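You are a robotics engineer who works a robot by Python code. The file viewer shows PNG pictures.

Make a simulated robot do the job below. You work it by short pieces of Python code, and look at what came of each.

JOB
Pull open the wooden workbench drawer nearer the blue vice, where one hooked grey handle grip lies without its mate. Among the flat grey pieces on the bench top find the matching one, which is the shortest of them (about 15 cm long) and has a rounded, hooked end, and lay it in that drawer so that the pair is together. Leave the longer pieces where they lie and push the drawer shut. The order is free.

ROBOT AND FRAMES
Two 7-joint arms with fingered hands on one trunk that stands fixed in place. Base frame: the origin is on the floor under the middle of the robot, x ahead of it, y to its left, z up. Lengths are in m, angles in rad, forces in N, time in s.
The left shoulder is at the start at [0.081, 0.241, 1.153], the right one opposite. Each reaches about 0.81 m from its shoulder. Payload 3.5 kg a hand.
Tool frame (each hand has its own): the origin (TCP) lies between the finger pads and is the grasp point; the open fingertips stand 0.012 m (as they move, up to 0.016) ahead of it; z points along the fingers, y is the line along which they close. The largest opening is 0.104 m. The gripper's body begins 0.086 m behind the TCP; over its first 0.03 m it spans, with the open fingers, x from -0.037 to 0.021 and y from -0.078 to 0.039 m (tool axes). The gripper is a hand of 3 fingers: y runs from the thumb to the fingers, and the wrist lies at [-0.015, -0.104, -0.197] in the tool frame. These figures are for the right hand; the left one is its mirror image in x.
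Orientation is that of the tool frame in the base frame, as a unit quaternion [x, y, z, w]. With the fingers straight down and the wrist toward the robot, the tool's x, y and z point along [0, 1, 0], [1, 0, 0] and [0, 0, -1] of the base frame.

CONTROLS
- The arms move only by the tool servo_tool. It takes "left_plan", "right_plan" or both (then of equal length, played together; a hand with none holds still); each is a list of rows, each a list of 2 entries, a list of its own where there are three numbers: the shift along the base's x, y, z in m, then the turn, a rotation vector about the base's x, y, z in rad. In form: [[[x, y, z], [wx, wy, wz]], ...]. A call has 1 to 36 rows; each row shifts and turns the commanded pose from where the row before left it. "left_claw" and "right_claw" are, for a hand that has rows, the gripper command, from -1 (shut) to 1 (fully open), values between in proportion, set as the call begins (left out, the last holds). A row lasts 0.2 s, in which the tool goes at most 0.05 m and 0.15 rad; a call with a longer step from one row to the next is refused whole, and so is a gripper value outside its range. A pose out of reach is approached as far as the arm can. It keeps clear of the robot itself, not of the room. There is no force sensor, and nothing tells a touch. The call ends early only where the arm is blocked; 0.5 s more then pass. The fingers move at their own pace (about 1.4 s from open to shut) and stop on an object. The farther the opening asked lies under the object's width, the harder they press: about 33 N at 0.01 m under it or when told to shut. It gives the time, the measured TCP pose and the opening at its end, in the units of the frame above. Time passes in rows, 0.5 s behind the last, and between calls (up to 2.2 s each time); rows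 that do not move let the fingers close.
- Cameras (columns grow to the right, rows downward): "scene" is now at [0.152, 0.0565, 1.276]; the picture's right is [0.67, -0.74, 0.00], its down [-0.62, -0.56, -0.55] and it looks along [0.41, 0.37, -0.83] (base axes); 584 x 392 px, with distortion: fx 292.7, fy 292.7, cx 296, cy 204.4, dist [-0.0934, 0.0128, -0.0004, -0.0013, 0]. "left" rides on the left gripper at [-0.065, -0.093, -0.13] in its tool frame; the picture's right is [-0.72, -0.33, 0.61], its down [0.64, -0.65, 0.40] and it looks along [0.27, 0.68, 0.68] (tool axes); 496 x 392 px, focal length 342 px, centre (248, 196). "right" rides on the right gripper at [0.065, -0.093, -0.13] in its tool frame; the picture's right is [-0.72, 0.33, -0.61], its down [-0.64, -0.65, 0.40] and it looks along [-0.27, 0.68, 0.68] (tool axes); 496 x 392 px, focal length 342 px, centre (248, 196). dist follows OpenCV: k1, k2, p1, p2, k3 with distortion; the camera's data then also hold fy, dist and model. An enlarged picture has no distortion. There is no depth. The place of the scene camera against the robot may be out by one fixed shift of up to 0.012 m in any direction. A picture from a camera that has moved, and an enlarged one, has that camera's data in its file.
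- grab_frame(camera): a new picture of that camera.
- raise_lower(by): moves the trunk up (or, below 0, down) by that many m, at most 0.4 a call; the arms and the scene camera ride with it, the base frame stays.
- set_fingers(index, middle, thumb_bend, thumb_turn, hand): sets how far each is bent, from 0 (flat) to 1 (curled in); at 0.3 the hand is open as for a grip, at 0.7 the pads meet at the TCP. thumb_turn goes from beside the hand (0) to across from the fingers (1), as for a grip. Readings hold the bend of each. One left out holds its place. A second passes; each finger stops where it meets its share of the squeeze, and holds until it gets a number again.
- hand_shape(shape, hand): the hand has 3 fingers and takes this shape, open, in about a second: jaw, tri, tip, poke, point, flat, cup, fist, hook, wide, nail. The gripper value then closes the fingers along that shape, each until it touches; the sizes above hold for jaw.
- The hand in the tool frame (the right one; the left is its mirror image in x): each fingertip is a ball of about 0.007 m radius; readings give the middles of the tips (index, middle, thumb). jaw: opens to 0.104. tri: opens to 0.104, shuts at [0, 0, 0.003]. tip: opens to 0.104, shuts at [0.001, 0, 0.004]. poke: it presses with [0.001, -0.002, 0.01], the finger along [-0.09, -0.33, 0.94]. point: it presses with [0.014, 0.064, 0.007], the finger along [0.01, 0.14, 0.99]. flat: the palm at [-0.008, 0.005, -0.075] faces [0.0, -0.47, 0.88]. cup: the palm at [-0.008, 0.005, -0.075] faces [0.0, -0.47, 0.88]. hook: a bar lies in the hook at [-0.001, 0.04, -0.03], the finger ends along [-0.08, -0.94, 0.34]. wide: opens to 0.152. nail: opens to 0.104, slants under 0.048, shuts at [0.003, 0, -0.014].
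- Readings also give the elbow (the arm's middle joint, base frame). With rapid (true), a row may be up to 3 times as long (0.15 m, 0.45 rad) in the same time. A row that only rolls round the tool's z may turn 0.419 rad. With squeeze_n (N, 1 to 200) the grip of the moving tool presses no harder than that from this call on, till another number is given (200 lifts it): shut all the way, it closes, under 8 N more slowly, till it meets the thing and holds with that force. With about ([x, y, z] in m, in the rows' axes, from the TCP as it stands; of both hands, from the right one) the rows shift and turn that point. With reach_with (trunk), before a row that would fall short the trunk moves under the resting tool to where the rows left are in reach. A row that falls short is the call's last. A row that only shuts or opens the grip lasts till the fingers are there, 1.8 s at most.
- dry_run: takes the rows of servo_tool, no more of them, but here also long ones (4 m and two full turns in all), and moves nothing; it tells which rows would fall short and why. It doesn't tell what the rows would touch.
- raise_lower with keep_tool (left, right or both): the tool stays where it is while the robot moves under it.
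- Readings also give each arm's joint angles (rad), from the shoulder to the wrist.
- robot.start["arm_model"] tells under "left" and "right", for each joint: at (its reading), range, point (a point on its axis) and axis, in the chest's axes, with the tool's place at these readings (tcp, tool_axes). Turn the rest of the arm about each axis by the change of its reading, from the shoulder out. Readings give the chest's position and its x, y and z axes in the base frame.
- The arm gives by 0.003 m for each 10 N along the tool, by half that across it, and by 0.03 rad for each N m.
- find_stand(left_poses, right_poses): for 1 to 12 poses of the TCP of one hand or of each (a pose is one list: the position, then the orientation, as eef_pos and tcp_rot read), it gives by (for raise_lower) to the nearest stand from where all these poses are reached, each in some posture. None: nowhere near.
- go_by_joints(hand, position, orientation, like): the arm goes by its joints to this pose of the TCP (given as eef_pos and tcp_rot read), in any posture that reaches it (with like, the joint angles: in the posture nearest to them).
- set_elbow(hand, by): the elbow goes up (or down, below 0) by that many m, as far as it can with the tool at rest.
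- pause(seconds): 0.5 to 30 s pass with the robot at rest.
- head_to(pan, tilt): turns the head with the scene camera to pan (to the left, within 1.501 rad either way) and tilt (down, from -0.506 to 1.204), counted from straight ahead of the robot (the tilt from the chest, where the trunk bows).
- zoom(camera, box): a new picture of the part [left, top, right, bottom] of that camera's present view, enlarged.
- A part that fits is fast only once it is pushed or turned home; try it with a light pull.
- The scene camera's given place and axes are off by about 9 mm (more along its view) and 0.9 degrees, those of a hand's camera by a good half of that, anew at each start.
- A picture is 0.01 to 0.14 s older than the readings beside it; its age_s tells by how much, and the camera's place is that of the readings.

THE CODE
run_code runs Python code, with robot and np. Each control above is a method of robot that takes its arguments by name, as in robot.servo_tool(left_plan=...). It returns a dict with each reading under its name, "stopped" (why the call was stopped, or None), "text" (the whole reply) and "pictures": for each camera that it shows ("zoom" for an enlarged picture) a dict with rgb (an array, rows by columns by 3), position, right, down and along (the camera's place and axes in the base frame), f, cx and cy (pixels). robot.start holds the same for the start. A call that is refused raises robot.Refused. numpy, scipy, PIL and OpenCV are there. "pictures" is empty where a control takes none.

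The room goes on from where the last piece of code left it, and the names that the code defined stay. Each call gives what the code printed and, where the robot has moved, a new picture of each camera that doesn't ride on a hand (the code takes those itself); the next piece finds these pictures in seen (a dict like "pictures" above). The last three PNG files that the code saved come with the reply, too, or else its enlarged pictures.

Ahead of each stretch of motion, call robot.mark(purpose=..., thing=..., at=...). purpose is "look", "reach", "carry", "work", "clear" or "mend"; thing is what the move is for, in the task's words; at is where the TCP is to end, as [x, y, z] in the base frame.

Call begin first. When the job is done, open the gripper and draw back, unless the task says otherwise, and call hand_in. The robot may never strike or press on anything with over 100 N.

Request:
begin()

```text
The code runs in /workdir/runs/start0.
clock: 0.0
left_eef_pos: [0.3275, 0.4382, 1.093]
left_tcp_rot: [0.707, 0.707, 0.0, 0.001]
left_finger_gap: 0.1038
left_shape: jaw
left_bend: [0.3, 0.3, 0.3, 0.97]
left_fingertips: [[-0.0066, 0.0577, 0.0031], [0.0114, 0.0588, 0.0038], [0.0, -0.0595, 0.0021]]
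left_joint angles: [-0.185, 1.216, 1.232, 2.3, 1.562, -1.845, 0.407]
left_elbow: [0.0616, 0.5323, 1.0764]
right_eef_pos: [0.4767, 0.0424, 1.0778]
right_tcp_rot: [0.707, 0.707, 0.0, 0.0]
right_finger_gap: 0.1035
right_shape: jaw
right_bend: [0.3, 0.3, 0.3, 0.97]
right_fingertips: [[0.0057, 0.0583, 0.0033], [-0.0102, 0.0591, 0.0039], [0.0006, -0.059, 0.0021]]
right_joint angles: [2.114, 0.133, -1.543, 1.759, -1.84, 1.613, -1.524]
right_elbow: [0.3612, -0.2525, 1.2657]
trunk travel left (down, up): [-0.25, 0.504]
chest position: [0.0616, -0.0013, 1.1555]
chest axes: [[0.9853, -0.0002, -0.1709], [0.0002, 1.0, 0.0], [0.1709, 0.0, 0.9853]]
head pan, tilt: [0.735, 0.983]
at 0 s; pictures: scene
```

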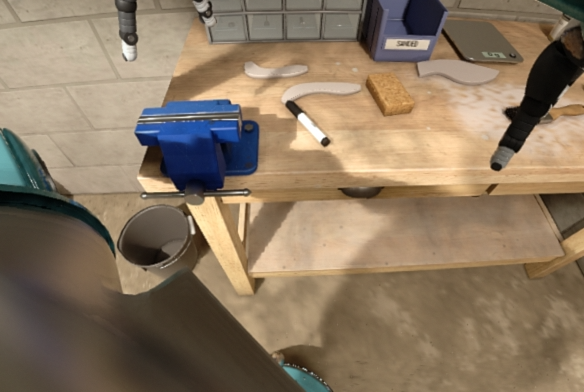

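```python
import numpy as np, json
from PIL import Image
print(robot.start.keys())
for k,v in robot.start.items():
    if k not in('pictures','text'): print(k,v)
p=robot.start['pictures']['scene']
print({k:v for k,v in p.items() if k!='rgb'})
Image.fromarray(p['rgb']).resize((1168,784),Image.LANCZOS).save('s0.png')
z=robot.zoom(camera='scene',box=[220,30,420,165])
Image.fromarray(z['pictures']['zoom']['rgb']).save('z0.png')
print({k:v for k,v in z['pictures']['zoom'].items() if k!='rgb'}, z['pictures']['zoom']['rgb'].shape)
z2=robot.zoom(camera='scene',box=[300,140,420,220])
Image.fromarray(z2['pictures']['zoom']['rgb']).save('z1.png')
```

```text
dict_keys(['stopped', 'text', 'clock', 'left_eef_pos', 'left_tcp_rot', 'left_finger_gap', 'left_shape', 'left_bend', 'left_fingertips', 'left_joint angles', 'left_elbow', 'right_eef_pos', 'right_tcp_rot', 'right_finger_gap', 'right_shape', 'right_bend', 'right_fingertips', 'right_joint angles', 'right_elbow', 'trunk travel left (down, up)', 'chest position', 'chest axes', 'head pan, tilt', 'pictures', 'arm_model'])
stopped None
clock 0.0
left_eef_pos [0.3275, 0.4382, 1.093]
left_tcp_rot [0.707, 0.707, 0.0, 0.001]
left_finger_gap 0.1038
left_shape jaw
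left_bend [0.3, 0.3, 0.3, 0.97]
left_fingertips [[-0.0066, 0.0577, 0.0031], [0.0114, 0.0588, 0.0038], [0.0, -0.0595, 0.0021]]
left_joint angles [-0.185, 1.216, 1.232, 2.3, 1.562, -1.845, 0.407]
left_elbow [0.0616, 0.5323, 1.0764]
right_eef_pos [0.4767, 0.0424, 1.0778]
right_tcp_rot [0.707, 0.707, 0.0, 0.0]
right_finger_gap 0.1035
right_shape jaw
right_bend [0.3, 0.3, 0.3, 0.97]
right_fingertips [[0.0057, 0.0583, 0.0033], [-0.0102, 0.0591, 0.0039], [0.0006, -0.059, 0.0021]]
right_joint angles [2.114, 0.133, -1.543, 1.759, -1.84, 1.613, -1.524]
right_elbow [0.3612, -0.2525, 1.2657]
trunk travel left (down, up) [-0.25, 0.504]
chest position [0.0616, -0.0013, 1.1555]
chest axes [[0.9853, -0.0002, -0.1709], [0.0002, 1.0, 0.0], [0.1709, 0.0, 0.9853]]
head pan, tilt [0.735, 0.983]
arm_model {'left': {'at': [-0.18518, 1.21684, 1.23203, 2.30069, 1.56242, -1.84429, 0.40753], 'range': [[-1.15192, 2.96706], [-0.40143, 2.56563], [-2.56563, 2.56563], [0.03491, 2.51327], [-2.86234, 2.86234], [-2.00713, 2.00713], [-3.00197, 3.00197]], 'point': [[0.02, 0.1735, 0.0], [0.02, 0.2405, 0.0], [0.0142, 0.3254, -0.0308], [0.0148, 0.5328, -0.0795], [0.0591, 0.5251, 0.0026], [0.1363, 0.4529, 0.1596], [0.1764, 0.4528, 0.122]], 'axis': [[0.0, -1.0, 0.0], [0.9829, 0.0, -0.1841], [0.0638, -0.938, 0.3407], [0.8696, -0.1152, -0.4801], [-0.4074, 0.3818, -0.8296], [-0.2716, -0.918, -0.2892], [-0.7295, 0.0004, 0.684]], 'slides': [False, False, False, False, False, False, False], 'tcp': [0.2729, 0.4377, -0.0169], 'tool_axes': [[0.0006, 1.0, 0.0001], [0.9853, -0.0006, 0.171], [0.171, 0.0, -0.9853]]}, 'right': {'at': [2.11412, 0.13317, -1.54322, 1.75999, -1.8394, 1.61234, -1.52385], 'range': [[-1.15192, 2.96706], [-0.40143, 2.56563], [-2.56563, 2.56563], [0.03491, 2.51327], [-2.86234, 2.86234], [-2.00713, 2.00713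], [-3.00197, 3.00197]], 'point': [[0.02, -0.1735, 0.0], [0.02, -0.2405, 0.0], [0.0968, -0.2525, 0.0464], [0.2787, -0.2521, 0.1572], [0.2977, -0.1616, 0.1716], [0.286, 0.0274, 0.1705], [0.3261, 0.0274, 0.1329]], 'axis': [[0.0, -1.0, 0.0], [0.517, 0.0, -0.856], [0.8484, -0.1327, 0.5124], [-0.5199, -0.0274, 0.8538], [-0.062, 0.9981, -0.0058], [-0.6834, -0.0467, -0.7286], [0.7294, -0.0003, -0.6841]], 'slides': [False, False, False, False, False, False, False], 'tcp': [0.4226, 0.0424, -0.006], 'tool_axes': [[0.0004, 1.0, 0.0], [0.9853, -0.0004, 0.1708], [0.1708, 0.0, -0.9853]]}}
{'position': array([0.152 , 0.0565, 1.276 ]), 'right': array([ 0.6698, -0.7426,  0.    ]), 'down': array([-0.6181, -0.5575, -0.5542]), 'along': array([ 0.4115,  0.3712, -0.8324]), 'f': 292.7, 'cx': 296.0, 'cy': 204.4, 'fy': 292.7, 'dist': array([-0.0934,  0.0128, -0.0004, -0.0013,  0.    ]), 'model': 'radial', 'age_s': 0.104}
{'position': array([0.152 , 0.0565, 1.276 ]), 'right': array([ 0.6698, -0.7426,  0.    ]), 'down': array([-0.6181, -0.5575, -0.5542]), 'along': array([ 0.4115,  0.3712, -0.8324]), 'f': 794.1, 'cx': 221.2, 'cy': 498.5, 'age_s': 0.104} (391, 584, 3)
at 0 s; pictures: s0.png, z0.png, z1.png
```

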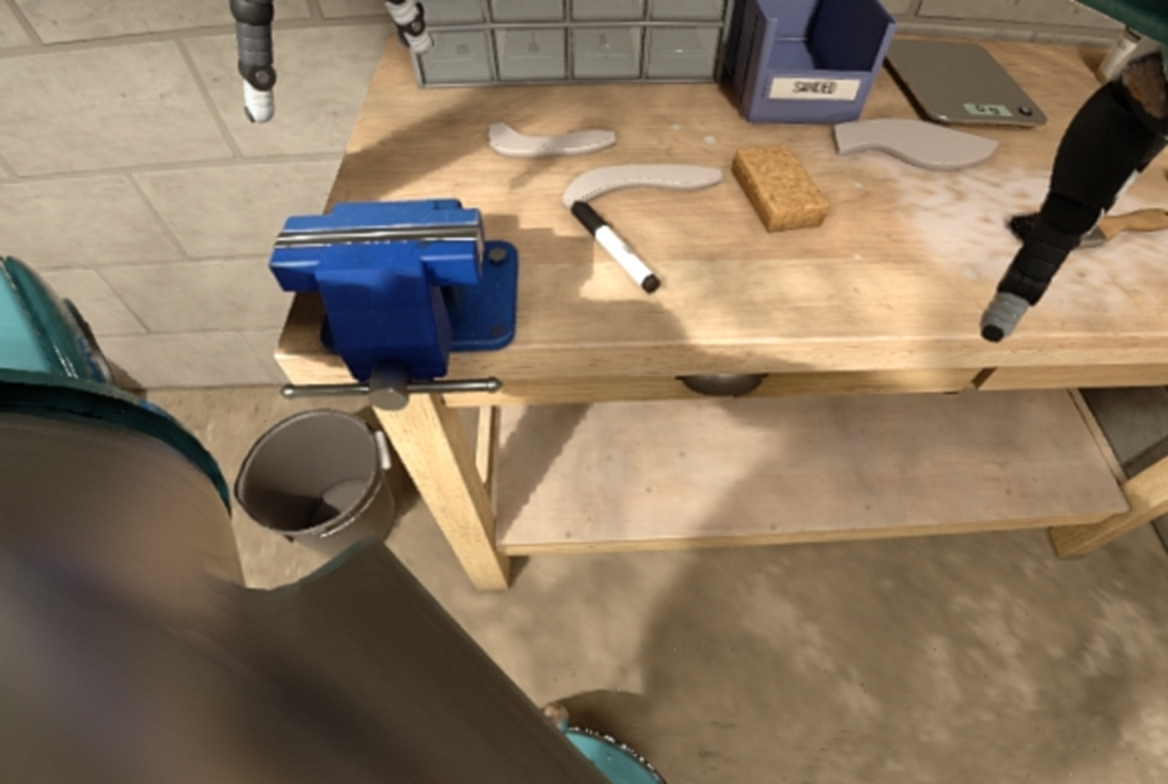

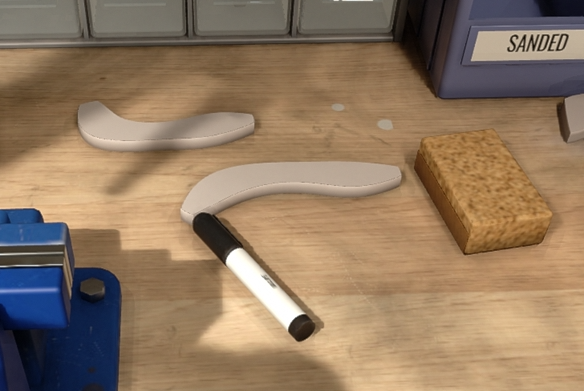

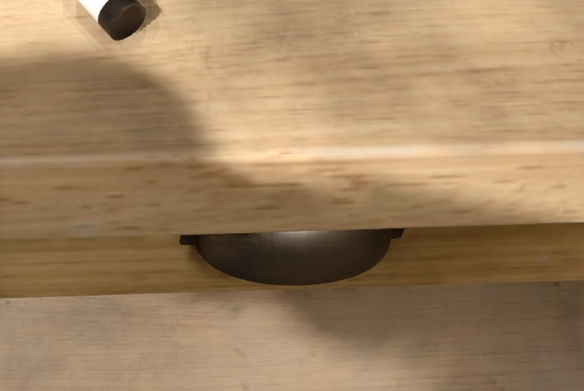

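```python
L0=robot.grab_frame(camera='left')['pictures']['left']
R0=robot.grab_frame(camera='right')['pictures']['right']
S0=robot.grab_frame(camera='scene')['pictures']['scene']
for n,p in(('L0',L0),('R0',R0)):
    print({k:v for k,v in p.items() if k!='rgb'})
    Image.fromarray(p['rgb']).resize((992,784),Image.LANCZOS).save(n+'.png')
z=robot.zoom(camera='scene',box=[390,20,584,150])
Image.fromarray(z['pictures']['zoom']['rgb']).save('z0.png')
```

```text
{'position': array([0.2349, 0.3717, 1.2225]), 'right': array([-0.3254, -0.7194, -0.6136]), 'down': array([-0.653 ,  0.6403, -0.4044]), 'along': array([ 0.6838,  0.2691, -0.6781]), 'f': 341.9, 'cx': 248.0, 'cy': 196.0, 'age_s': 0.129}
{'position': array([0.383 , 0.1064, 1.2089]), 'right': array([ 0.3246, -0.7188,  0.6148]), 'down': array([-0.6527, -0.6407, -0.4045]), 'along': array([ 0.6846, -0.27  , -0.677 ]), 'f': 341.9, 'cx': 248.0, 'cy': 196.0, 'age_s': 0.134}
at 0 s; pictures: L0.png, R0.png, z0.png
```

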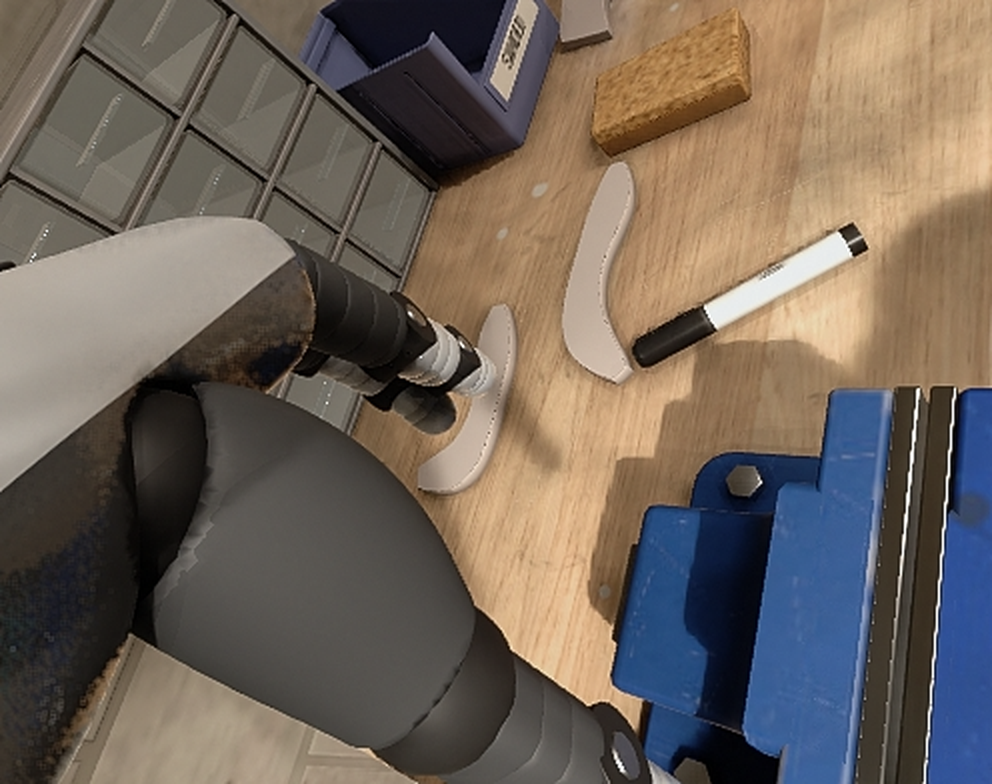

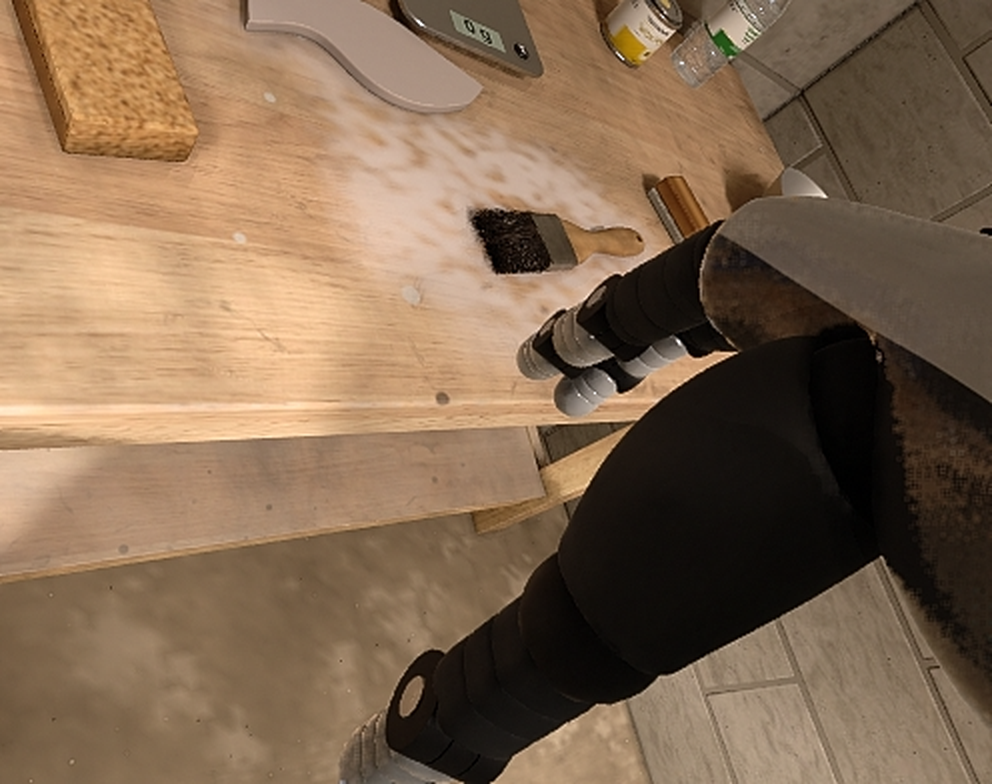

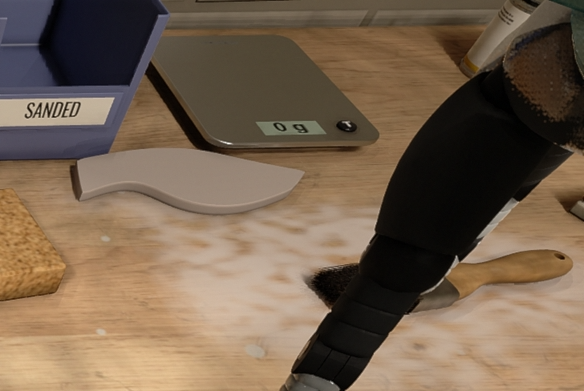

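```python
import cv2
from scipy.spatial.transform import Rotation as Rot
def ray(p,u,v):
    if 'dist' in p and p.get('dist') is not None:
        K=np.array([[p['f'],0,p['cx']],[0,p.get('fy',p['f']),p['cy']],[0,0,1]])
        x,y=cv2.undistortPoints(np.array([[[u,v]]],float),K,np.array(p['dist'],float))[0,0]
    else:
        x,y=(u-p['cx'])/p['f'],(v-p['cy'])/p['f']
    d=x*np.array(p['right'])+y*np.array(p['down'])+np.array(p['along'])
    return np.array(p['position'],float),d/np.linalg.norm(d)
def onz(p,u,v,z):
    o,d=ray(p,u,v); return o+d*(z-o[2])/d[2]
def tri(*rs):
    A=np.zeros((3,3));b=np.zeros(3)
    for o,d in rs:
        M=np.eye(3)-np.outer(d,d);A+=M;b+=M@o
    X=np.linalg.solve(A,b)
    return X,[round(float(np.linalg.norm(np.cross(X-o,d))),4) for o,d in rs]
def proj(p,X):
    X=np.array(X,float)-p['position']
    c=np.array([X@p['right'],X@p['down'],X@p['along']])
    x,y=c[0]/c[2],c[1]/c[2]
    if p.get('dist') is not None:
        k1,k2,p1,p2,k3=p['dist'];r2=x*x+y*y;g=1+k1*r2+k2*r2**2+k3*r2**3
        x,y=x*g+2*p1*x*y+p2*(r2+2*x*x),y*g+p1*(r2+2*y*y)+2*p2*x*y
    return np.array([p['cx']+p['f']*x,p['cy']+p['f']*y])
def zm(cam,box,name=None):
    p=robot.zoom(camera=cam,box=box)['pictures']['zoom']
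    if name: Image.fromarray(p['rgb']).save(name)
    return p
np.set_printoptions(precision=4,suppress=True)
Z0=zm('scene',[220,30,420,165])
Z1=zm('scene',[390,20,584,150])
for a,b in(((337,107),(502,234)),((385,124),(540,190)),((301,326),(860,238)),((254,123),(502,305)),((401,176),(619,163))):
    print(tri(ray(Z0,*a),ray(L0,b[0]/2,b[1]/2)))
for a,b in(((105,238),(269,97)),((101,332),(239,238)),((256,351),(411,295)),((304,172),(482,88))):
    print(tri(ray(Z1,*a),ray(R0,b[0]/2,b[1]/2)))
print(tri(ray(Z1,105,238),ray(R0,269/2,97/2),ray(L0,675/2,7/2)))
print(tri(ray(R0,269/2,97/2),ray(L0,675/2,7/2)))
```

```text
(array([0.73  , 0.4397, 0.8751]), [0.0031, 0.0031])
(array([0.7356, 0.3912, 0.8762]), [0.003, 0.003])
(array([0.4742, 0.2785, 0.8962]), [0.0037, 0.0037])
(array([0.6495, 0.4694, 0.8839]), [0.0033, 0.0033])
(array([0.6747, 0.3328, 0.8841]), [0.0016, 0.0016])
(array([0.7859, 0.2181, 0.877 ]), [0.0033, 0.0033])
(array([0.6767, 0.1629, 0.8714]), [0.0032, 0.0032])
(array([0.7539, 0.0592, 0.8602]), [0.0025, 0.0025])
(array([1.0624, 0.1254, 0.8527]), [0.0022, 0.0022])
(array([0.7769, 0.2156, 0.8822]), [0.003, 0.004, 0.0021])
(array([0.7721, 0.2172, 0.8856]), [0.0024, 0.0024])
at 0 s; pictures: 008_zoom.png, 009_zoom.png
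```

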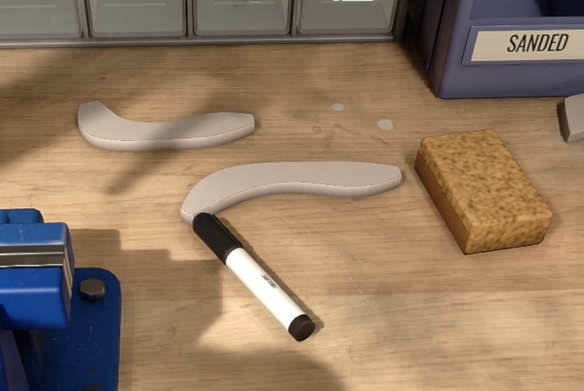

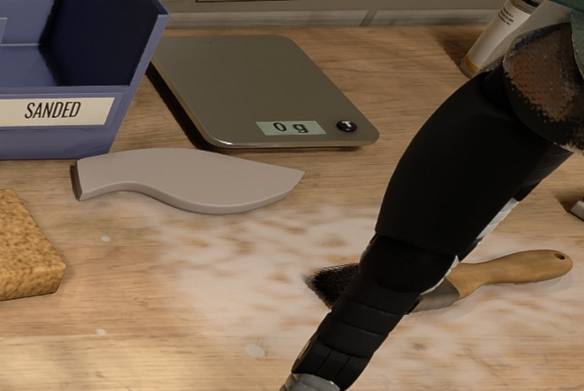

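```python
zb=0.88
for nm,pts in(('short',[(80,108),(100,102),(254,120)]),('mid',[(182,213),(401,172)])):
    P=[onz(Z0,*q,zb+0.01) for q in pts];print(nm,P,np.linalg.norm(P[0]-P[-1]))
P=[onz(Z1,*q,zb+0.01) for q in[(76,178),(304,172)]];print(P,np.linalg.norm(P[0]-P[-1]))
for q in[(419,478),(502,305),(450,492)]: print('L',onz(L0,q[0]/2,q[1]/2,zb+0.01))
for q in[(617,382),(619,163)]: print('L',onz(L0,q[0]/2,q[1]/2,zb+0.01))
print('edge scene')
for q in[(277,352),(560,345),(800,340),(1000,336),(1160,333)]: print(onz(S0,q[0]/2,q[1]/2,zb))
print('edge right')
for q in[(0,412),(300,408),(500,406)]: print(onz(R0,q[0]/2,q[1]/2,zb))
Za=zm('scene',[190,150,330,244],'a.png')
Zb=zm('scene',[325,165,395,212],'b.png')
Zc=zm('scene',[440,150,584,247],'c.png')
```

```text
short [array([0.5632, 0.5925, 0.89  ]), array([0.5812, 0.5864, 0.89  ]), array([0.6504, 0.4683, 0.89  ])] 0.15176688690755222
mid [array([0.5182, 0.4273, 0.89  ]), array([0.6738, 0.3325, 0.89  ])] 0.18226720157059878
[array([0.8311, 0.2736, 0.89  ]), array([0.985, 0.118, 0.89 ])] 0.21893545030563527
L [0.5565 0.5887 0.89  ]
L [0.6368 0.4671 0.89  ]
L [0.5264 0.5681 0.89  ]
L [0.5057 0.4281 0.89  ]
L [0.6646 0.3336 0.89  ]
edge scene
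[0.2045 0.4829 0.88  ]
[0.3789 0.299  0.88  ]
[0.5275 0.1443 0.88  ]
[0.6647 0.0038 0.88  ]
[ 0.7924 -0.1256  0.88  ]
edge right
[0.5076 0.1738 0.88  ]
[0.6027 0.0763 0.88  ]
[ 0.7078 -0.0322  0.88  ]
at 0 s; pictures: a.png, b.png, c.png
```

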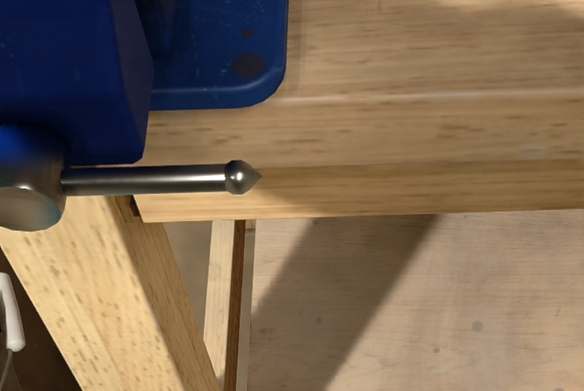

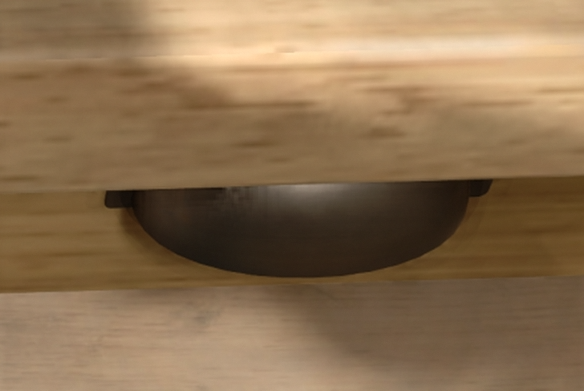

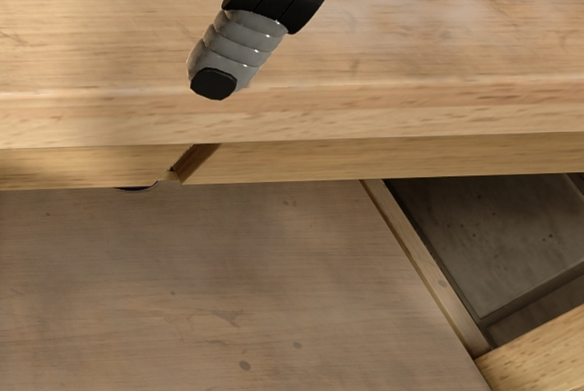

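```python
a=np.array([0.2045,0.4829]);b=np.array([0.7924,-0.1256])
U=np.r_[(b-a)/np.linalg.norm(b-a),0];N=np.array([-U[1],U[0],0]);Z=np.array([0,0,1.])
print(U,N)
def B(X): X=np.array(X);return np.array([X@U,X@N,X[2]])
def W(u,n,z): return u*U+n*N+z*Z
def onn(p,u,v,n):
    o,d=ray(p,u,v);return o+d*(n-o@N)/(d@N)
print('edge',B(onz(Za,400,100,zb)),B(onz(Zb,290,52,zb)),B(onz(Zc,300,90,zb)))
ne=B(onz(Zb,290,55,zb))[1]
print('top lower edge',B(onn(Za,400,163,ne)),B(onn(Zb,290,184,ne)),B(onn(Zc,300,140,ne)))
for q in[(476,590),(508,587),(1058,557)]: print('leg',B(onz(S0,q[0]/2,q[1]/2,0)))
for n in(0.49,0.50,0.51,0.52,0.53,0.54):
    print(n,'botL',B(onn(Za,143,222,n)),'botR',B(onn(Zc,160,184,n)),'flangeL',B(onn(Zb,106,207,n)),'flangeR',B(onn(Zb,488,196,n)))
    o=B(onn(Zb,106,207,n))[2]
    print('   lip',B(onz(Zb,300,277,o)))
Zd=zm('scene',[200,200,320,310],'a.png')
Ze=zm('scene',[490,190,584,290],'b.png')
```

```text
[ 0.6948 -0.7192  0.    ] [0.7192 0.6948 0.    ]
edge [0.0581 0.4774 0.88  ] [0.1898 0.4793 0.88  ] [0.4964 0.4779 0.88  ]
top lower edge [0.0568 0.4784 0.8338] [0.1982 0.4784 0.8338] [0.527  0.4784 0.8356]
leg [-0.1764  0.529   0.    ]
leg [-0.1063  0.5339  0.    ]
leg [1.1905 0.5351 0.    ]
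0.49 botL [-0.0739  0.49    0.7747] botR [0.4837 0.49   0.779 ] flangeL [0.1596 0.49   0.811 ] flangeR [0.2523 0.49   0.8112]
   lip [0.2031 0.4679 0.811 ]
0.5 botL [-0.078  0.5    0.76 ] botR [0.4959 0.5    0.7645] flangeL [0.1624 0.5    0.7974] flangeR [0.2577 0.5    0.7976]
   lip [0.2071 0.4773 0.7974]
0.51 botL [-0.0821  0.51    0.7453] botR [0.5082 0.51   0.7499] flangeL [0.1651 0.51   0.7838] flangeR [0.2632 0.51   0.784 ]
   lip [0.2112 0.4866 0.7838]
0.52 botL [-0.0862  0.52    0.7307] botR [0.5205 0.52   0.7354] flangeL [0.1679 0.52   0.7702] flangeR [0.2687 0.52   0.7704]
   lip [0.2152 0.496  0.7702]
0.53 botL [-0.0902  0.53    0.716 ] botR [0.5327 0.53   0.7208] flangeL [0.1707 0.53   0.7566] flangeR [0.2742 0.53   0.7568]
   lip [0.2193 0.5053 0.7566]
0.54 botL [-0.0943  0.54    0.7013] botR [0.545  0.54   0.7062] flangeL [0.1735 0.54   0.7429] flangeR [0.2797 0.54   0.7431]
   lip [0.2233 0.5147 0.7429]
at 0 s; pictures: a.png, b.png
```

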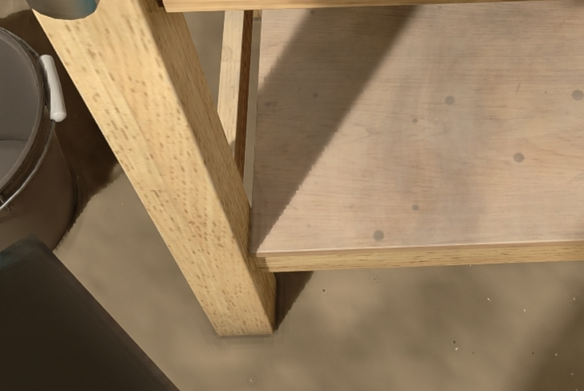

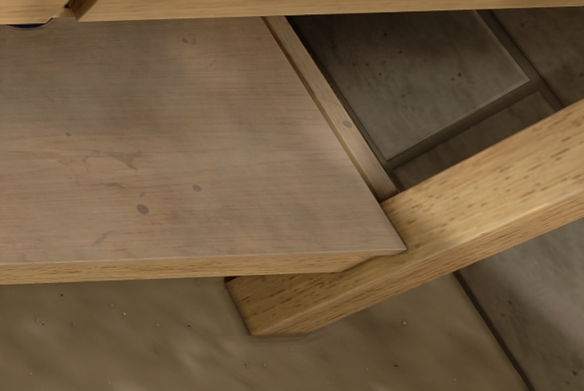

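```python
AM=robot.start['arm_model']
def fk(hand,q,chest_p=None,chest_ax=None):
    m=AM[hand]
    cp=np.array(robot.start['chest position'] if chest_p is None else chest_p);ca=np.array(robot.start['chest axes'] if chest_ax is None else chest_ax).T
    R=np.eye(3);t=np.zeros(3);pts=[]
    for i in range(7):
        ax=np.array(m['axis'][i]);ax=ax/np.linalg.norm(ax);p=np.array(m['point'][i])
        pts.append(cp+ca@(R@p+t))
        Ri=Rot.from_rotvec(ax*(q[i]-m['at'][i])).as_matrix()
        t=R@(p-Ri@p)+t;R=R@Ri
    return cp+ca@(R@np.array(m['tcp'])+t), ca@R@np.array(m['tool_axes']).T, np.array(pts)
print(fk('right',robot.start['right_joint angles']))
def Rhook(pitch,yaw=0):
    z=np.cos(pitch)*N+np.sin(pitch)*Z;y=np.sin(pitch)*N-np.cos(pitch)*Z;x=np.cross(y,z)
    return Rot.from_rotvec(Z*yaw)*Rot.from_matrix(np.c_[x,y,z])
from scipy.optimize import least_squares
def ik_all(hand,P,R,n=60,seed=0,**k):
    rg=np.array(AM[hand]['range']);rs=np.random.RandomState(seed);out=[]
    for i in range(n):
        q0=rg[:,0]+(rg[:,1]-rg[:,0])*(0.05+0.9*rs.rand(7))
        def f(q):
            p,r,_=fk(hand,q,**k);return np.r_[p-P,0.3*Rot.from_matrix(r@R.as_matrix().T).as_rotvec()]
        s=least_squares(f,q0,bounds=(rg[:,0],rg[:,1]),max_nfev=60)
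        if s.cost<1e-7: out.append(s.x)
    return out
Rh=Rhook(np.radians(20))
Ppre=W(0.217,0.42,0.76)
for q in sorted(ik_all('right',Ppre,Rh,30),key=lambda q:q[2]): print(np.round(q,2),fk('right',q)[2][3])
R_now=Rot.from_quat(robot.start['right_tcp_rot'])
rv=(Rh*R_now.inv()).as_rotvec();print(rv,np.linalg.norm(rv))
d=robot.dry_run(right_plan=[[list(Ppre-np.array(robot.start['right_eef_pos'])),list(rv)]]);print(d['text'])
rv2=rv/np.linalg.norm(rv)*(np.linalg.norm(rv)-2*np.pi)
dp=Ppre-np.array(robot.start['right_eef_pos'])
d=robot.dry_run(right_plan=[[list(dp/2),list(rv2/2)]]*2);print(d['text'])
```

```text
(array([0.4773, 0.0409, 1.0775]), array([[ 0.0016,  1.    ,  0.0004],
       [ 1.    , -0.0016, -0.0001],
       [-0.0001,  0.0004, -1.    ]]), array([[ 0.0813, -0.1748,  1.1521],
       [ 0.0813, -0.2418,  1.1521],
       [ 0.1649, -0.2538,  1.1847],
       [ 0.363 , -0.2534,  1.2627],
       [ 0.3843, -0.1629,  1.2737],
       [ 0.3727,  0.0261,  1.2747],
       [ 0.4059,  0.026 ,  1.2308]]))
[ 0.7   0.17 -1.59  1.43 -0.9  -0.63 -1.51] [ 0.2319 -0.2635  0.8901]
[ 0.59  0.16 -1.44  1.43  2.22  0.54  1.51] [ 0.2066 -0.262   0.877 ]
[ 0.51  0.15 -1.33  1.43 -0.92 -0.47 -1.75] [ 0.1868 -0.258   0.8686]
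[ 0.47  0.14 -1.28  1.43 -0.91 -0.44 -1.79] [ 0.1792 -0.2557  0.8657]
[ 0.4   0.11 -1.18  1.43  2.26  0.38  1.22] [ 0.1602 -0.2487  0.8597]
[ 0.3   0.06 -1.03  1.43 -0.78 -0.29 -2.17] [ 0.1344 -0.2354  0.8539]
[ 0.28  0.05 -1.01  1.43 -0.75 -0.28 -2.22] [ 0.1304 -0.2329  0.8533]
[ 0.25  0.03 -0.95  1.43 -0.67 -0.25 -2.36] [ 0.1209 -0.2265  0.8521]
[ 0.16 -0.05 -0.81  1.43  2.86  0.19  0.25] [ 0.0967 -0.2065  0.8516]
[ 0.15 -0.06 -0.79  1.43 -0.22 -0.18 -2.98] [ 0.094  -0.2038  0.8518]
[ 0.05 -0.17 -0.62  1.43 -2.69  0.2  -0.69] [ 0.0689 -0.1742  0.857 ]
[ 0.02 -0.22 -0.56  1.43 -2.52  0.23 -0.93] [ 0.0611 -0.1621  0.8605]
[-0.07 -0.4  -0.33  1.43 -2.25  0.39 -1.46] [ 0.0411 -0.1154  0.8797]
[ 2.1061  0.8512 -1.4747] 2.708355528016492
right hand would fall short: row 1 (row 1: the arm would meet the robot's body; short by 0.039 m and 0.314 rad; another posture of the arm reaches the last pose; with reach_with the robot looks for a place from which the rows are in reach)
right fingertips at the last pose, as now bent (base frame): [[0.473, 0.147, 0.707], [0.463, 0.16, 0.706], [0.44, 0.123, 0.816]]
right hand would fall short: row 2 (row 2: joint 2, 5 at its end (1 is at the shoulder); short by 0.148 m and 1.571 rad; another posture of the arm reaches the last pose; with reach_with the robot looks for a place from which the rows are in reach)
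right fingertips at the last pose, as now bent (base frame): [[0.473, 0.147, 0.707], [0.463, 0.16, 0.706], [0.44, 0.123, 0.816]]
at 0 s; pictures: scene
```

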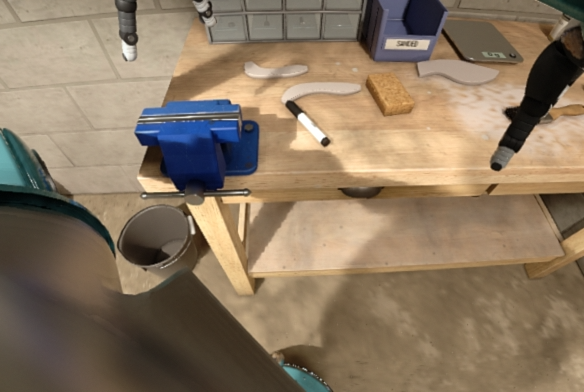

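```python
def ik_near(hand,P,R,q0,w=1e-3,**k):
    rg=np.array(AM[hand]['range']);q0=np.clip(np.array(q0,float),rg[:,0]+1e-4,rg[:,1]-1e-4)
    def f(q):
        p,r,_=fk(hand,q,**k);return np.r_[p-P,0.3*Rot.from_matrix(r@R.as_matrix().T).as_rotvec(),w*(q-q0)]
    return least_squares(f,q0,bounds=(rg[:,0],rg[:,1])).x
def rows_from(poses):
    return [[[float(v) for v in (b[0]-a[0])],[float(v) for v in (b[1]*a[1].inv()).as_rotvec()]] for a,b in zip(poses[:-1],poses[1:])]
q0=np.array(robot.start['right_joint angles'])
q1=ik_near('right',Ppre,Rh,[0.9,0.17,-1.9,1.43,-0.9,-0.8,-1.3]);print(q1,fk('right',q1)[2])
poses=[]
for s in np.linspace(0,1,21):
    p,r,pts=fk('right',q0+(q1-q0)*s);poses.append((p,Rot.from_matrix(r)));print(round(s,2),B(p),'wrist',pts[5],'elb',pts[3])
print(robot.dry_run(right_plan=rows_from(poses))['text'])
for n in(0.54,0.42,0.36,0.32):
  for yaw in (0,0.25):
    print(n,yaw,robot.find_stand(right_poses=[list(W(0.217,n,0.76))+list(Rhook(np.radians(20),yaw).as_quat())])['text'])
```

```text
[ 0.8952  0.135  -1.8673  1.429  -0.8265 -0.798  -1.293 ] [[ 0.0813 -0.1748  1.1521]
 [ 0.0813 -0.2418  1.1521]
 [ 0.1407 -0.254   1.0849]
 [ 0.2753 -0.2552  0.9198]
 [ 0.2909 -0.1811  0.8649]
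 [ 0.2834 -0.007   0.7907]
 [ 0.3212  0.0295  0.7746]]
0.0 [0.3022 0.3717 1.0775] wrist [0.3727 0.0261 1.2747] elb [ 0.363  -0.2534  1.2627]
0.05 [0.2777 0.3784 1.0477] wrist [0.3856 0.0259 1.2534] elb [ 0.3694 -0.2534  1.2449]
0.1 [0.2518 0.3833 1.0222] wrist [0.397  0.0255 1.231 ] elb [ 0.3746 -0.2535  1.2268]
0.15 [0.2253 0.387  1.0013] wrist [0.4066 0.025  1.2076] elb [ 0.3787 -0.2535  1.2083]
0.2 [0.1994 0.3903 0.985 ] wrist [0.4146 0.0244 1.1833] elb [ 0.3816 -0.2535  1.1896]
0.25 [0.1751 0.3938 0.9729] wrist [0.4208 0.0235 1.1583] elb [ 0.3834 -0.2536  1.1708]
0.3 [0.1531 0.398  0.9644] wrist [0.4251 0.0225 1.1326] elb [ 0.384  -0.2536  1.1519]
0.35 [0.1344 0.4033 0.9588] wrist [0.4276 0.0214 1.1065] elb [ 0.3834 -0.2537  1.133 ]
0.4 [0.1196 0.4098 0.955 ] wrist [0.4281 0.0201 1.08  ] elb [ 0.3816 -0.2538  1.1142]
0.45 [0.1091 0.4174 0.952 ] wrist [0.4266 0.0187 1.0534] elb [ 0.3786 -0.2539  1.0955]
0.5 [0.1032 0.4261 0.9487] wrist [0.4231 0.0171 1.0267] elb [ 0.3745 -0.254   1.077 ]
0.55 [0.1018 0.4353 0.9441] wrist [0.4176 0.0153 1.0002] elb [ 0.3692 -0.254   1.0589]
0.6 [0.1048 0.4444 0.9371] wrist [0.4102 0.0134 0.9739] elb [ 0.3629 -0.2541  1.0411]
0.65 [0.1119 0.4527 0.9272] wrist [0.4007 0.0114 0.948 ] elb [ 0.3554 -0.2543  1.0237]
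0.7 [0.1224 0.4594 0.9136] wrist [0.3894 0.0092 0.9227] elb [ 0.3468 -0.2544  1.0069]
0.75 [0.1357 0.4636 0.8962] wrist [0.3761 0.0068 0.8981] elb [ 0.3373 -0.2545  0.9906]
0.8 [0.1511 0.4644 0.8749] wrist [0.361  0.0043 0.8744] elb [ 0.3267 -0.2546  0.9749]
0.85 [0.1677 0.4611 0.85  ] wrist [0.3441 0.0017 0.8517] elb [ 0.3151 -0.2548  0.96  ]
0.9 [0.1848 0.4529 0.822 ] wrist [ 0.3254 -0.0011  0.83  ] elb [ 0.3027 -0.2549  0.9458]
0.95 [0.2014 0.4393 0.7917] wrist [ 0.3052 -0.004   0.8097] elb [ 0.2894 -0.2551  0.9324]
1.0 [0.217 0.42  0.76 ] wrist [ 0.2834 -0.007   0.7907] elb [ 0.2753 -0.2552  0.9198]
every row is in reach
right fingertips at the last pose, as now bent (base frame): [[0.473, 0.149, 0.707], [0.462, 0.162, 0.706], [0.439, 0.125, 0.817]]
0.54 0 by: -0.2
0.54 0.25 by: -0.2
0.42 0 by: -0.1
0.42 0.25 by: -0.1
0.36 0 by: 0.0
0.36 0.25 by: 0.0
0.32 0 by: 0.0
0.32 0.25 by: 0.0
at 0 s; pictures: scene
```

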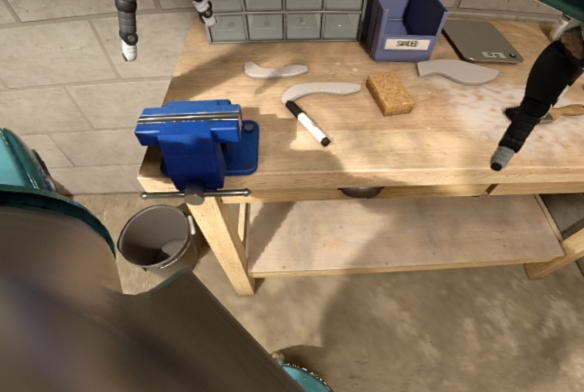

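```python
p_now=np.array(robot.start['right_eef_pos'])
poses2=[]
for i,(p,r) in enumerate(poses):
    s=i/20;b=B(p)
    n=0.3717+(0.42-0.3717)*s**2
    u=0.3022+(0.217-0.3022)*s-0.07*np.sin(np.pi*s)
    z=1.0778+(0.76-1.0778)*s
    poses2.append((W(u,n,z),r))
poses2[0]=(p_now,R_now)
rows=rows_from(poses2)
print([round(np.linalg.norm(r[1]),3) for r in rows])
Z3=[0,0,0]
ext=[[list(W(0,0.11,-0.02)),Z3],[list(W(0,0,0.03)),Z3]]+[[list(W(0,-0.04,0)),Z3]]*6
d=robot.dry_run(right_plan=rows+ext);print(d['text'])
q=q0
for p,r in poses2+[(W(0.217,0.53,0.74),Rh),(W(0.217,0.45,0.77),Rh),(W(0.217,0.35,0.77),Rh)]:
    q=ik_near('right',p,r,q);print(np.round(q,2),B(p),B(fk('right',q)[2][5]),B(fk('right',q)[2][3]))
```

```text
[np.float64(0.156), np.float64(0.157), np.float64(0.158), np.float64(0.158), np.float64(0.159), np.float64(0.159), np.float64(0.159), np.float64(0.159), np.float64(0.159), np.float64(0.159), np.float64(0.158), np.float64(0.158), np.float64(0.157), np.float64(0.156), np.float64(0.155), np.float64(0.154), np.float64(0.153), np.float64(0.152), np.float64(0.151), np.float64(0.149)]
every row is in reach
right fingertips at the last pose, as now bent (base frame): [[0.38, 0.057, 0.716], [0.369, 0.07, 0.716], [0.346, 0.033, 0.826]]
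[ 2.11  0.13 -1.54  1.76 -1.84  1.61 -1.52] [0.3007 0.3723 1.0778] [0.239  0.2867 1.275 ] [0.4336 0.0859 1.2629]
[ 2.04  0.17 -1.5   1.75 -1.79  1.54 -1.55] [0.287  0.3718 1.0619] [0.2586 0.2887 1.2676] [0.4463 0.0826 1.2428]
[ 1.96  0.2  -1.47  1.74 -1.74  1.46 -1.57] [0.272  0.3722 1.046 ] [0.2777 0.2921 1.2548] [0.4568 0.0798 1.2202]
[ 1.87  0.23 -1.44  1.74 -1.7   1.39 -1.58] [0.2576 0.3728 1.0301] [0.2969 0.2956 1.2364] [0.4657 0.0762 1.1951]
[ 1.78  0.25 -1.42  1.73 -1.65  1.31 -1.59] [0.244  0.3736 1.0142] [0.3152 0.2984 1.2125] [0.4728 0.0714 1.168 ]
[ 1.68  0.28 -1.4   1.72 -1.62  1.22 -1.6 ] [0.2314 0.3747 0.9984] [0.3318 0.2999 1.1837] [0.4776 0.0651 1.1393]
[ 1.58  0.3  -1.38  1.71 -1.58  1.13 -1.61] [0.22   0.376  0.9825] [0.3461 0.2994 1.1506] [0.4798 0.057  1.1096]
[ 1.47  0.33 -1.36  1.7  -1.55  1.04 -1.62] [0.21   0.3776 0.9666] [0.3572 0.2967 1.1142] [0.4793 0.0472 1.0797]
[ 1.37  0.34 -1.34  1.68 -1.51  0.95 -1.63] [0.2015 0.3794 0.9507] [0.3649 0.2915 1.0757] [0.4758 0.0358 1.0501]
[ 1.25  0.36 -1.32  1.67 -1.48  0.85 -1.64] [0.1947 0.3815 0.9348] [0.3685 0.2838 1.0362] [0.4693 0.0231 1.0214]
[ 1.14  0.37 -1.3   1.65 -1.45  0.76 -1.65] [0.1896 0.3838 0.9189] [0.3681 0.2738 0.9969] [0.4599 0.0094 0.9942]
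[ 1.03  0.37 -1.28  1.63 -1.41  0.67 -1.67] [0.1862 0.3863 0.903 ] [0.3635 0.262  0.9591] [ 0.4477 -0.0047  0.9689]
[ 0.93  0.37 -1.26  1.61 -1.38  0.57 -1.68] [0.1845 0.3891 0.8871] [0.355  0.249  0.9239] [ 0.433  -0.0189  0.9459]
[ 0.82  0.36 -1.23  1.6  -1.35  0.48 -1.69] [0.1844 0.3921 0.8712] [0.3428 0.2355 0.8921] [ 0.4162 -0.0325  0.9256]
[ 0.73  0.34 -1.21  1.58 -1.33  0.38 -1.68] [0.1859 0.3954 0.8553] [0.3275 0.2224 0.8645] [ 0.3981 -0.0449  0.9083]
[ 0.64  0.32 -1.19  1.56 -1.32  0.27 -1.66] [0.1888 0.3989 0.8395] [0.3095 0.2105 0.8414] [ 0.3802 -0.055   0.8945]
[ 0.59  0.3  -1.21  1.54 -1.32  0.14 -1.6 ] [0.1929 0.4026 0.8236] [0.2895 0.2008 0.8231] [ 0.3666 -0.0608  0.8859]
[ 0.6   0.29 -1.31  1.52 -1.23 -0.06 -1.58] [0.198  0.4066 0.8077] [0.2681 0.1942 0.8094] [ 0.3645 -0.0573  0.8855]
[ 0.59  0.26 -1.36  1.5  -1.1  -0.23 -1.62] [0.2039 0.4108 0.7918] [0.246  0.1913 0.7999] [ 0.3557 -0.0527  0.8822]
[ 0.57  0.21 -1.38  1.47 -1.   -0.37 -1.67] [0.2103 0.4153 0.7759] [0.2238 0.1927 0.7939] [ 0.3406 -0.0478  0.8768]
[ 0.54  0.15 -1.37  1.43 -0.92 -0.5  -1.7 ] [0.217 0.42  0.76 ] [0.202  0.1989 0.7907] [ 0.3217 -0.0408  0.8715]
[ 0.78 -0.26 -1.5   0.67 -1.33 -0.38 -0.99] [0.217 0.53  0.74 ] [0.2019 0.3089 0.7707] [0.2684 0.082  0.9205]
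[ 0.8   0.09 -1.65  1.35 -0.82 -0.65 -1.46] [0.217 0.45  0.77 ] [0.202  0.2289 0.8007] [0.3519 0.0169 0.9051]
[ 0.7   0.35 -1.72  1.7  -0.92 -0.79 -1.5 ] [0.217 0.35  0.77 ] [0.2019 0.1289 0.8007] [ 0.385  -0.06    0.8963]
at 0 s; pictures: scene
```

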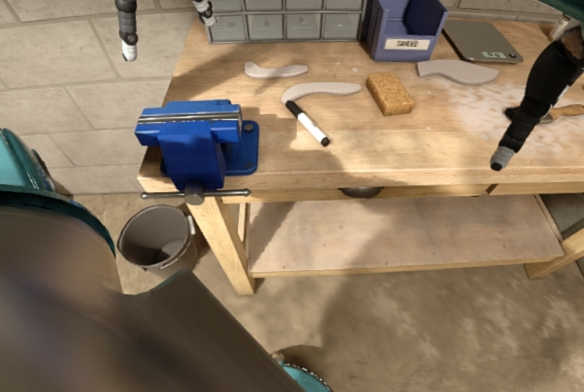

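```python
from scipy.interpolate import PchipInterpolator
from scipy.spatial.transform import RotationSpline, Slerp
def smooth(keys,vmax=0.04,wmax=0.135,nmin=2,ease=True):
    P=np.array([k[0] for k in keys]);Rs=Rot.concatenate([k[1] for k in keys])
    d=[max(np.linalg.norm(P[i+1]-P[i])/vmax,(Rs[i+1]*Rs[i].inv()).magnitude()/wmax,1e-3) for i in range(len(P)-1)]
    t=np.r_[0,np.cumsum(d)];T=t[-1]
    fp=PchipInterpolator(t,P) if len(P)>2 else (lambda x:P[0]+(P[1]-P[0])*x/T)
    fr=Slerp(t,Rs)
    n=max(nmin,int(np.ceil(T))+(1 if ease else 0))
    while True:
        w=np.ones(n)
        if ease and n>=4: w[0]=w[-1]=0.5
        s=np.clip(np.r_[0,np.cumsum(w)]/w.sum()*T,0,T)
        ps=[(np.array(fp(x)),fr(x)) for x in s];rows=rows_from(ps)
        if max(np.linalg.norm(r[0]) for r in rows)<0.0495 and max(np.linalg.norm(r[1]) for r in rows)<0.149: return rows
        n+=1
def pose(r,h): return np.array(r[h+'_eef_pos']),Rot.from_quat(r[h+'_tcp_rot'])
def tips(r,h):
    p,R=pose(r,h);return np.array([B(p+R.apply(t)) for t in r[h+'_fingertips']])
def show(r,h):
    p,R=pose(r,h);print(h,'stopped',r['stopped'],'tcp(b)',B(p),'gap',r.get(h+'_finger_gap'),'bend',r[h+'_bend'],'q',r[h+'_joint angles']);print(' tips tool',r[h+'_fingertips']);print(' tips b',tips(r,h).tolist())
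def grab(cam,name=None):
    p=robot.grab_frame(camera=cam)['pictures'][cam]
    if name: Image.fromarray(p['rgb']).resize((p['rgb'].shape[1]*2,p['rgb'].shape[0]*2),Image.LANCZOS).save(name)
    return p
rows=smooth(poses2);print(len(rows))
d=robot.dry_run(right_plan=rows);print(d['text'])
assert 'every row' in d['text']
robot.mark(purpose='reach',thing='cup pull of the drawer nearer the blue vice',at=[float(v) for v in Ppre])
r=robot.hand_shape(shape='hook',hand='right');show(r,'right')
r=robot.servo_tool(right_plan=rows);show(r,'right');print(r['text'])
R1=grab('right','R1.png')
```

```text
25
every row is in reach
right fingertips at the last pose, as now bent (base frame): [[0.473, 0.147, 0.707], [0.462, 0.16, 0.706], [0.44, 0.123, 0.816]]
right stopped None tcp(b) [0.3007 0.3724 1.0778] gap 0.0398 bend [0.58, 0.51, 0.75, 0.14] q [2.114, 0.133, -1.543, 1.759, -1.84, 1.613, -1.524]
 tips tool [[0.0075, 0.0332, -0.0165], [-0.0101, 0.037, -0.0091], [0.0483, 0.0499, -0.0426]]
 tips b [[0.31833433378608356, 0.40144895308491013, 1.0943], [0.33363216904174015, 0.3919528361684653, 1.0869000000000002], [0.3005956161295419, 0.4418081886562326, 1.1204]]
right stopped None tcp(b) [0.2165 0.4203 0.7597] gap 0.0398 bend [0.59, 0.52, 0.75, 0.14] q [0.588, 0.166, -1.445, 1.431, -0.925, -0.541, -1.623]
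 tips tool [[0.0087, 0.0339, -0.0178], [-0.0107, 0.0371, -0.0098], [0.0483, 0.0499, -0.0426]]
 tips b [[0.2251908145009537, 0.4153626947747417, 0.7217451471328873], [0.20573629620848222, 0.4238513949509855, 0.7214927836535003], [0.26490679690602986, 0.39784184549269547, 0.698189668321462]]
clock: 7.0
left_eef_pos: [0.3275, 0.4383, 1.093]
left_tcp_rot: [0.707, 0.707, 0.0, 0.001]
left_finger_gap: 0.1038
left_shape: jaw
left_bend: [0.3, 0.3, 0.3, 0.97]
left_fingertips: [[-0.0066, 0.0577, 0.0031], [0.0114, 0.0588, 0.0038], [0.0, -0.0595, 0.0021]]
left_joint angles: [-0.185, 1.216, 1.232, 2.3, 1.562, -1.845, 0.407]
left_elbow: [0.0616, 0.5323, 1.0764]
right_eef_pos: [0.4527, 0.1364, 0.7597]
right_tcp_rot: [-0.528, 0.222, -0.318, 0.756]
right_finger_gap: 0.0398
right_shape: hook
right_bend: [0.59, 0.52, 0.75, 0.14]
right_fingertips: [[0.0087, 0.0339, -0.0178], [-0.0107, 0.0371, -0.0098], [0.0483, 0.0499, -0.0426]]
right_joint angles: [0.588, 0.166, -1.445, 1.431, -0.925, -0.541, -1.623]
right_elbow: [0.2071, -0.263, 0.8768]
right joints allow a turn about the tool's z of: [1.745, -0.873]
trunk travel left (down, up): [-0.25, 0.504]
chest position: [0.0616, -0.0012, 1.1555]
chest axes: [[0.9853, 0.0, -0.1709], [0.0, 1.0, -0.0001], [0.1709, 0.0001, 0.9853]]
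head pan, tilt: [0.735, 0.983]
at 7 s; pictures: scene, R1.png
```

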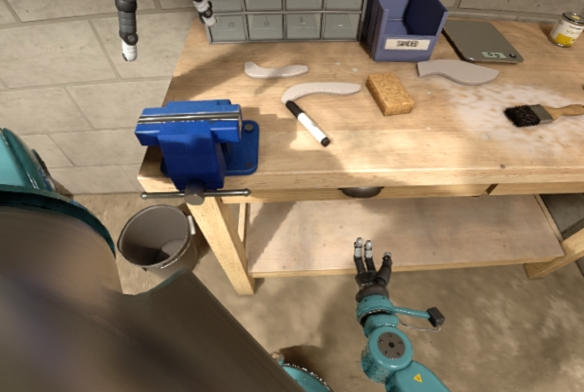

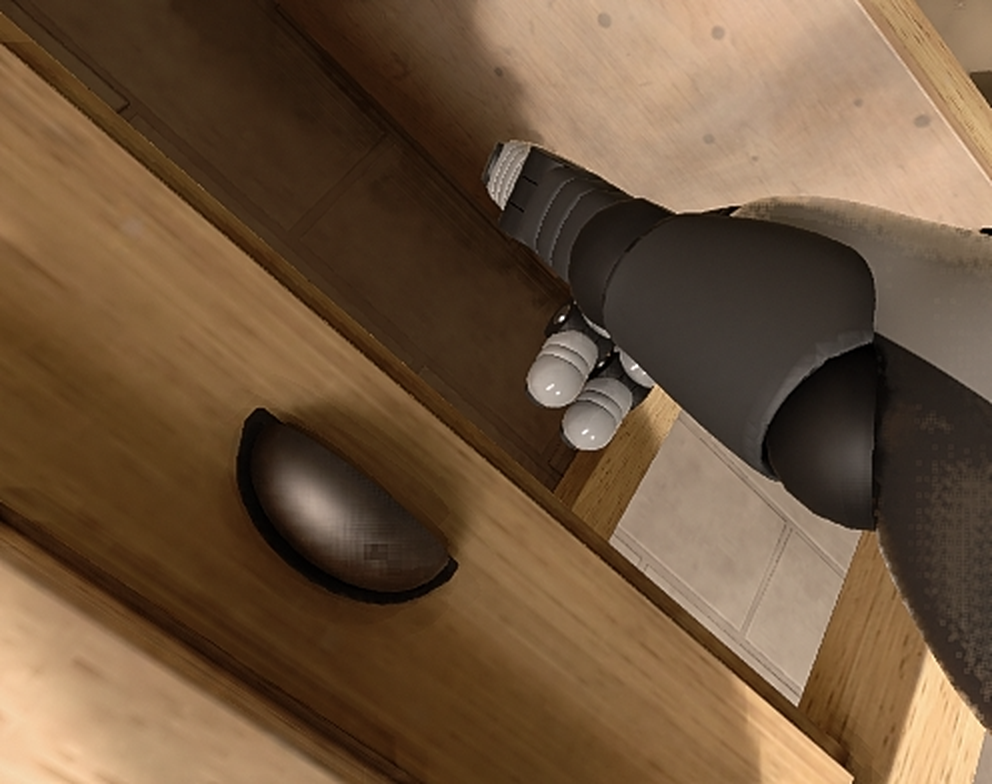

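```python
rr=r
Zr=zm('right',[100,180,260,306],'a.png')
Zt=zm('right',[240,140,340,240],'b.png')
Zs=zm('scene',[325,215,425,285],'c.png')
p,R=pose(rr,'right')
for t in rr['right_fingertips']:
    X=p+R.apply(t);print(proj(Zt,X),proj(Zs,X))
print(Zr['rgb'].shape,Zt['rgb'].shape)
```

```text
[174.5582 211.6989] [245.5569 151.6707]
[238.8404 306.8394] [191.949  133.7512]
[ 117.2625 -165.5623] [341.4068 215.5582]
(392, 496, 3) (392, 496, 3)
at 7 s; pictures: a.png, b.png, c.png
```

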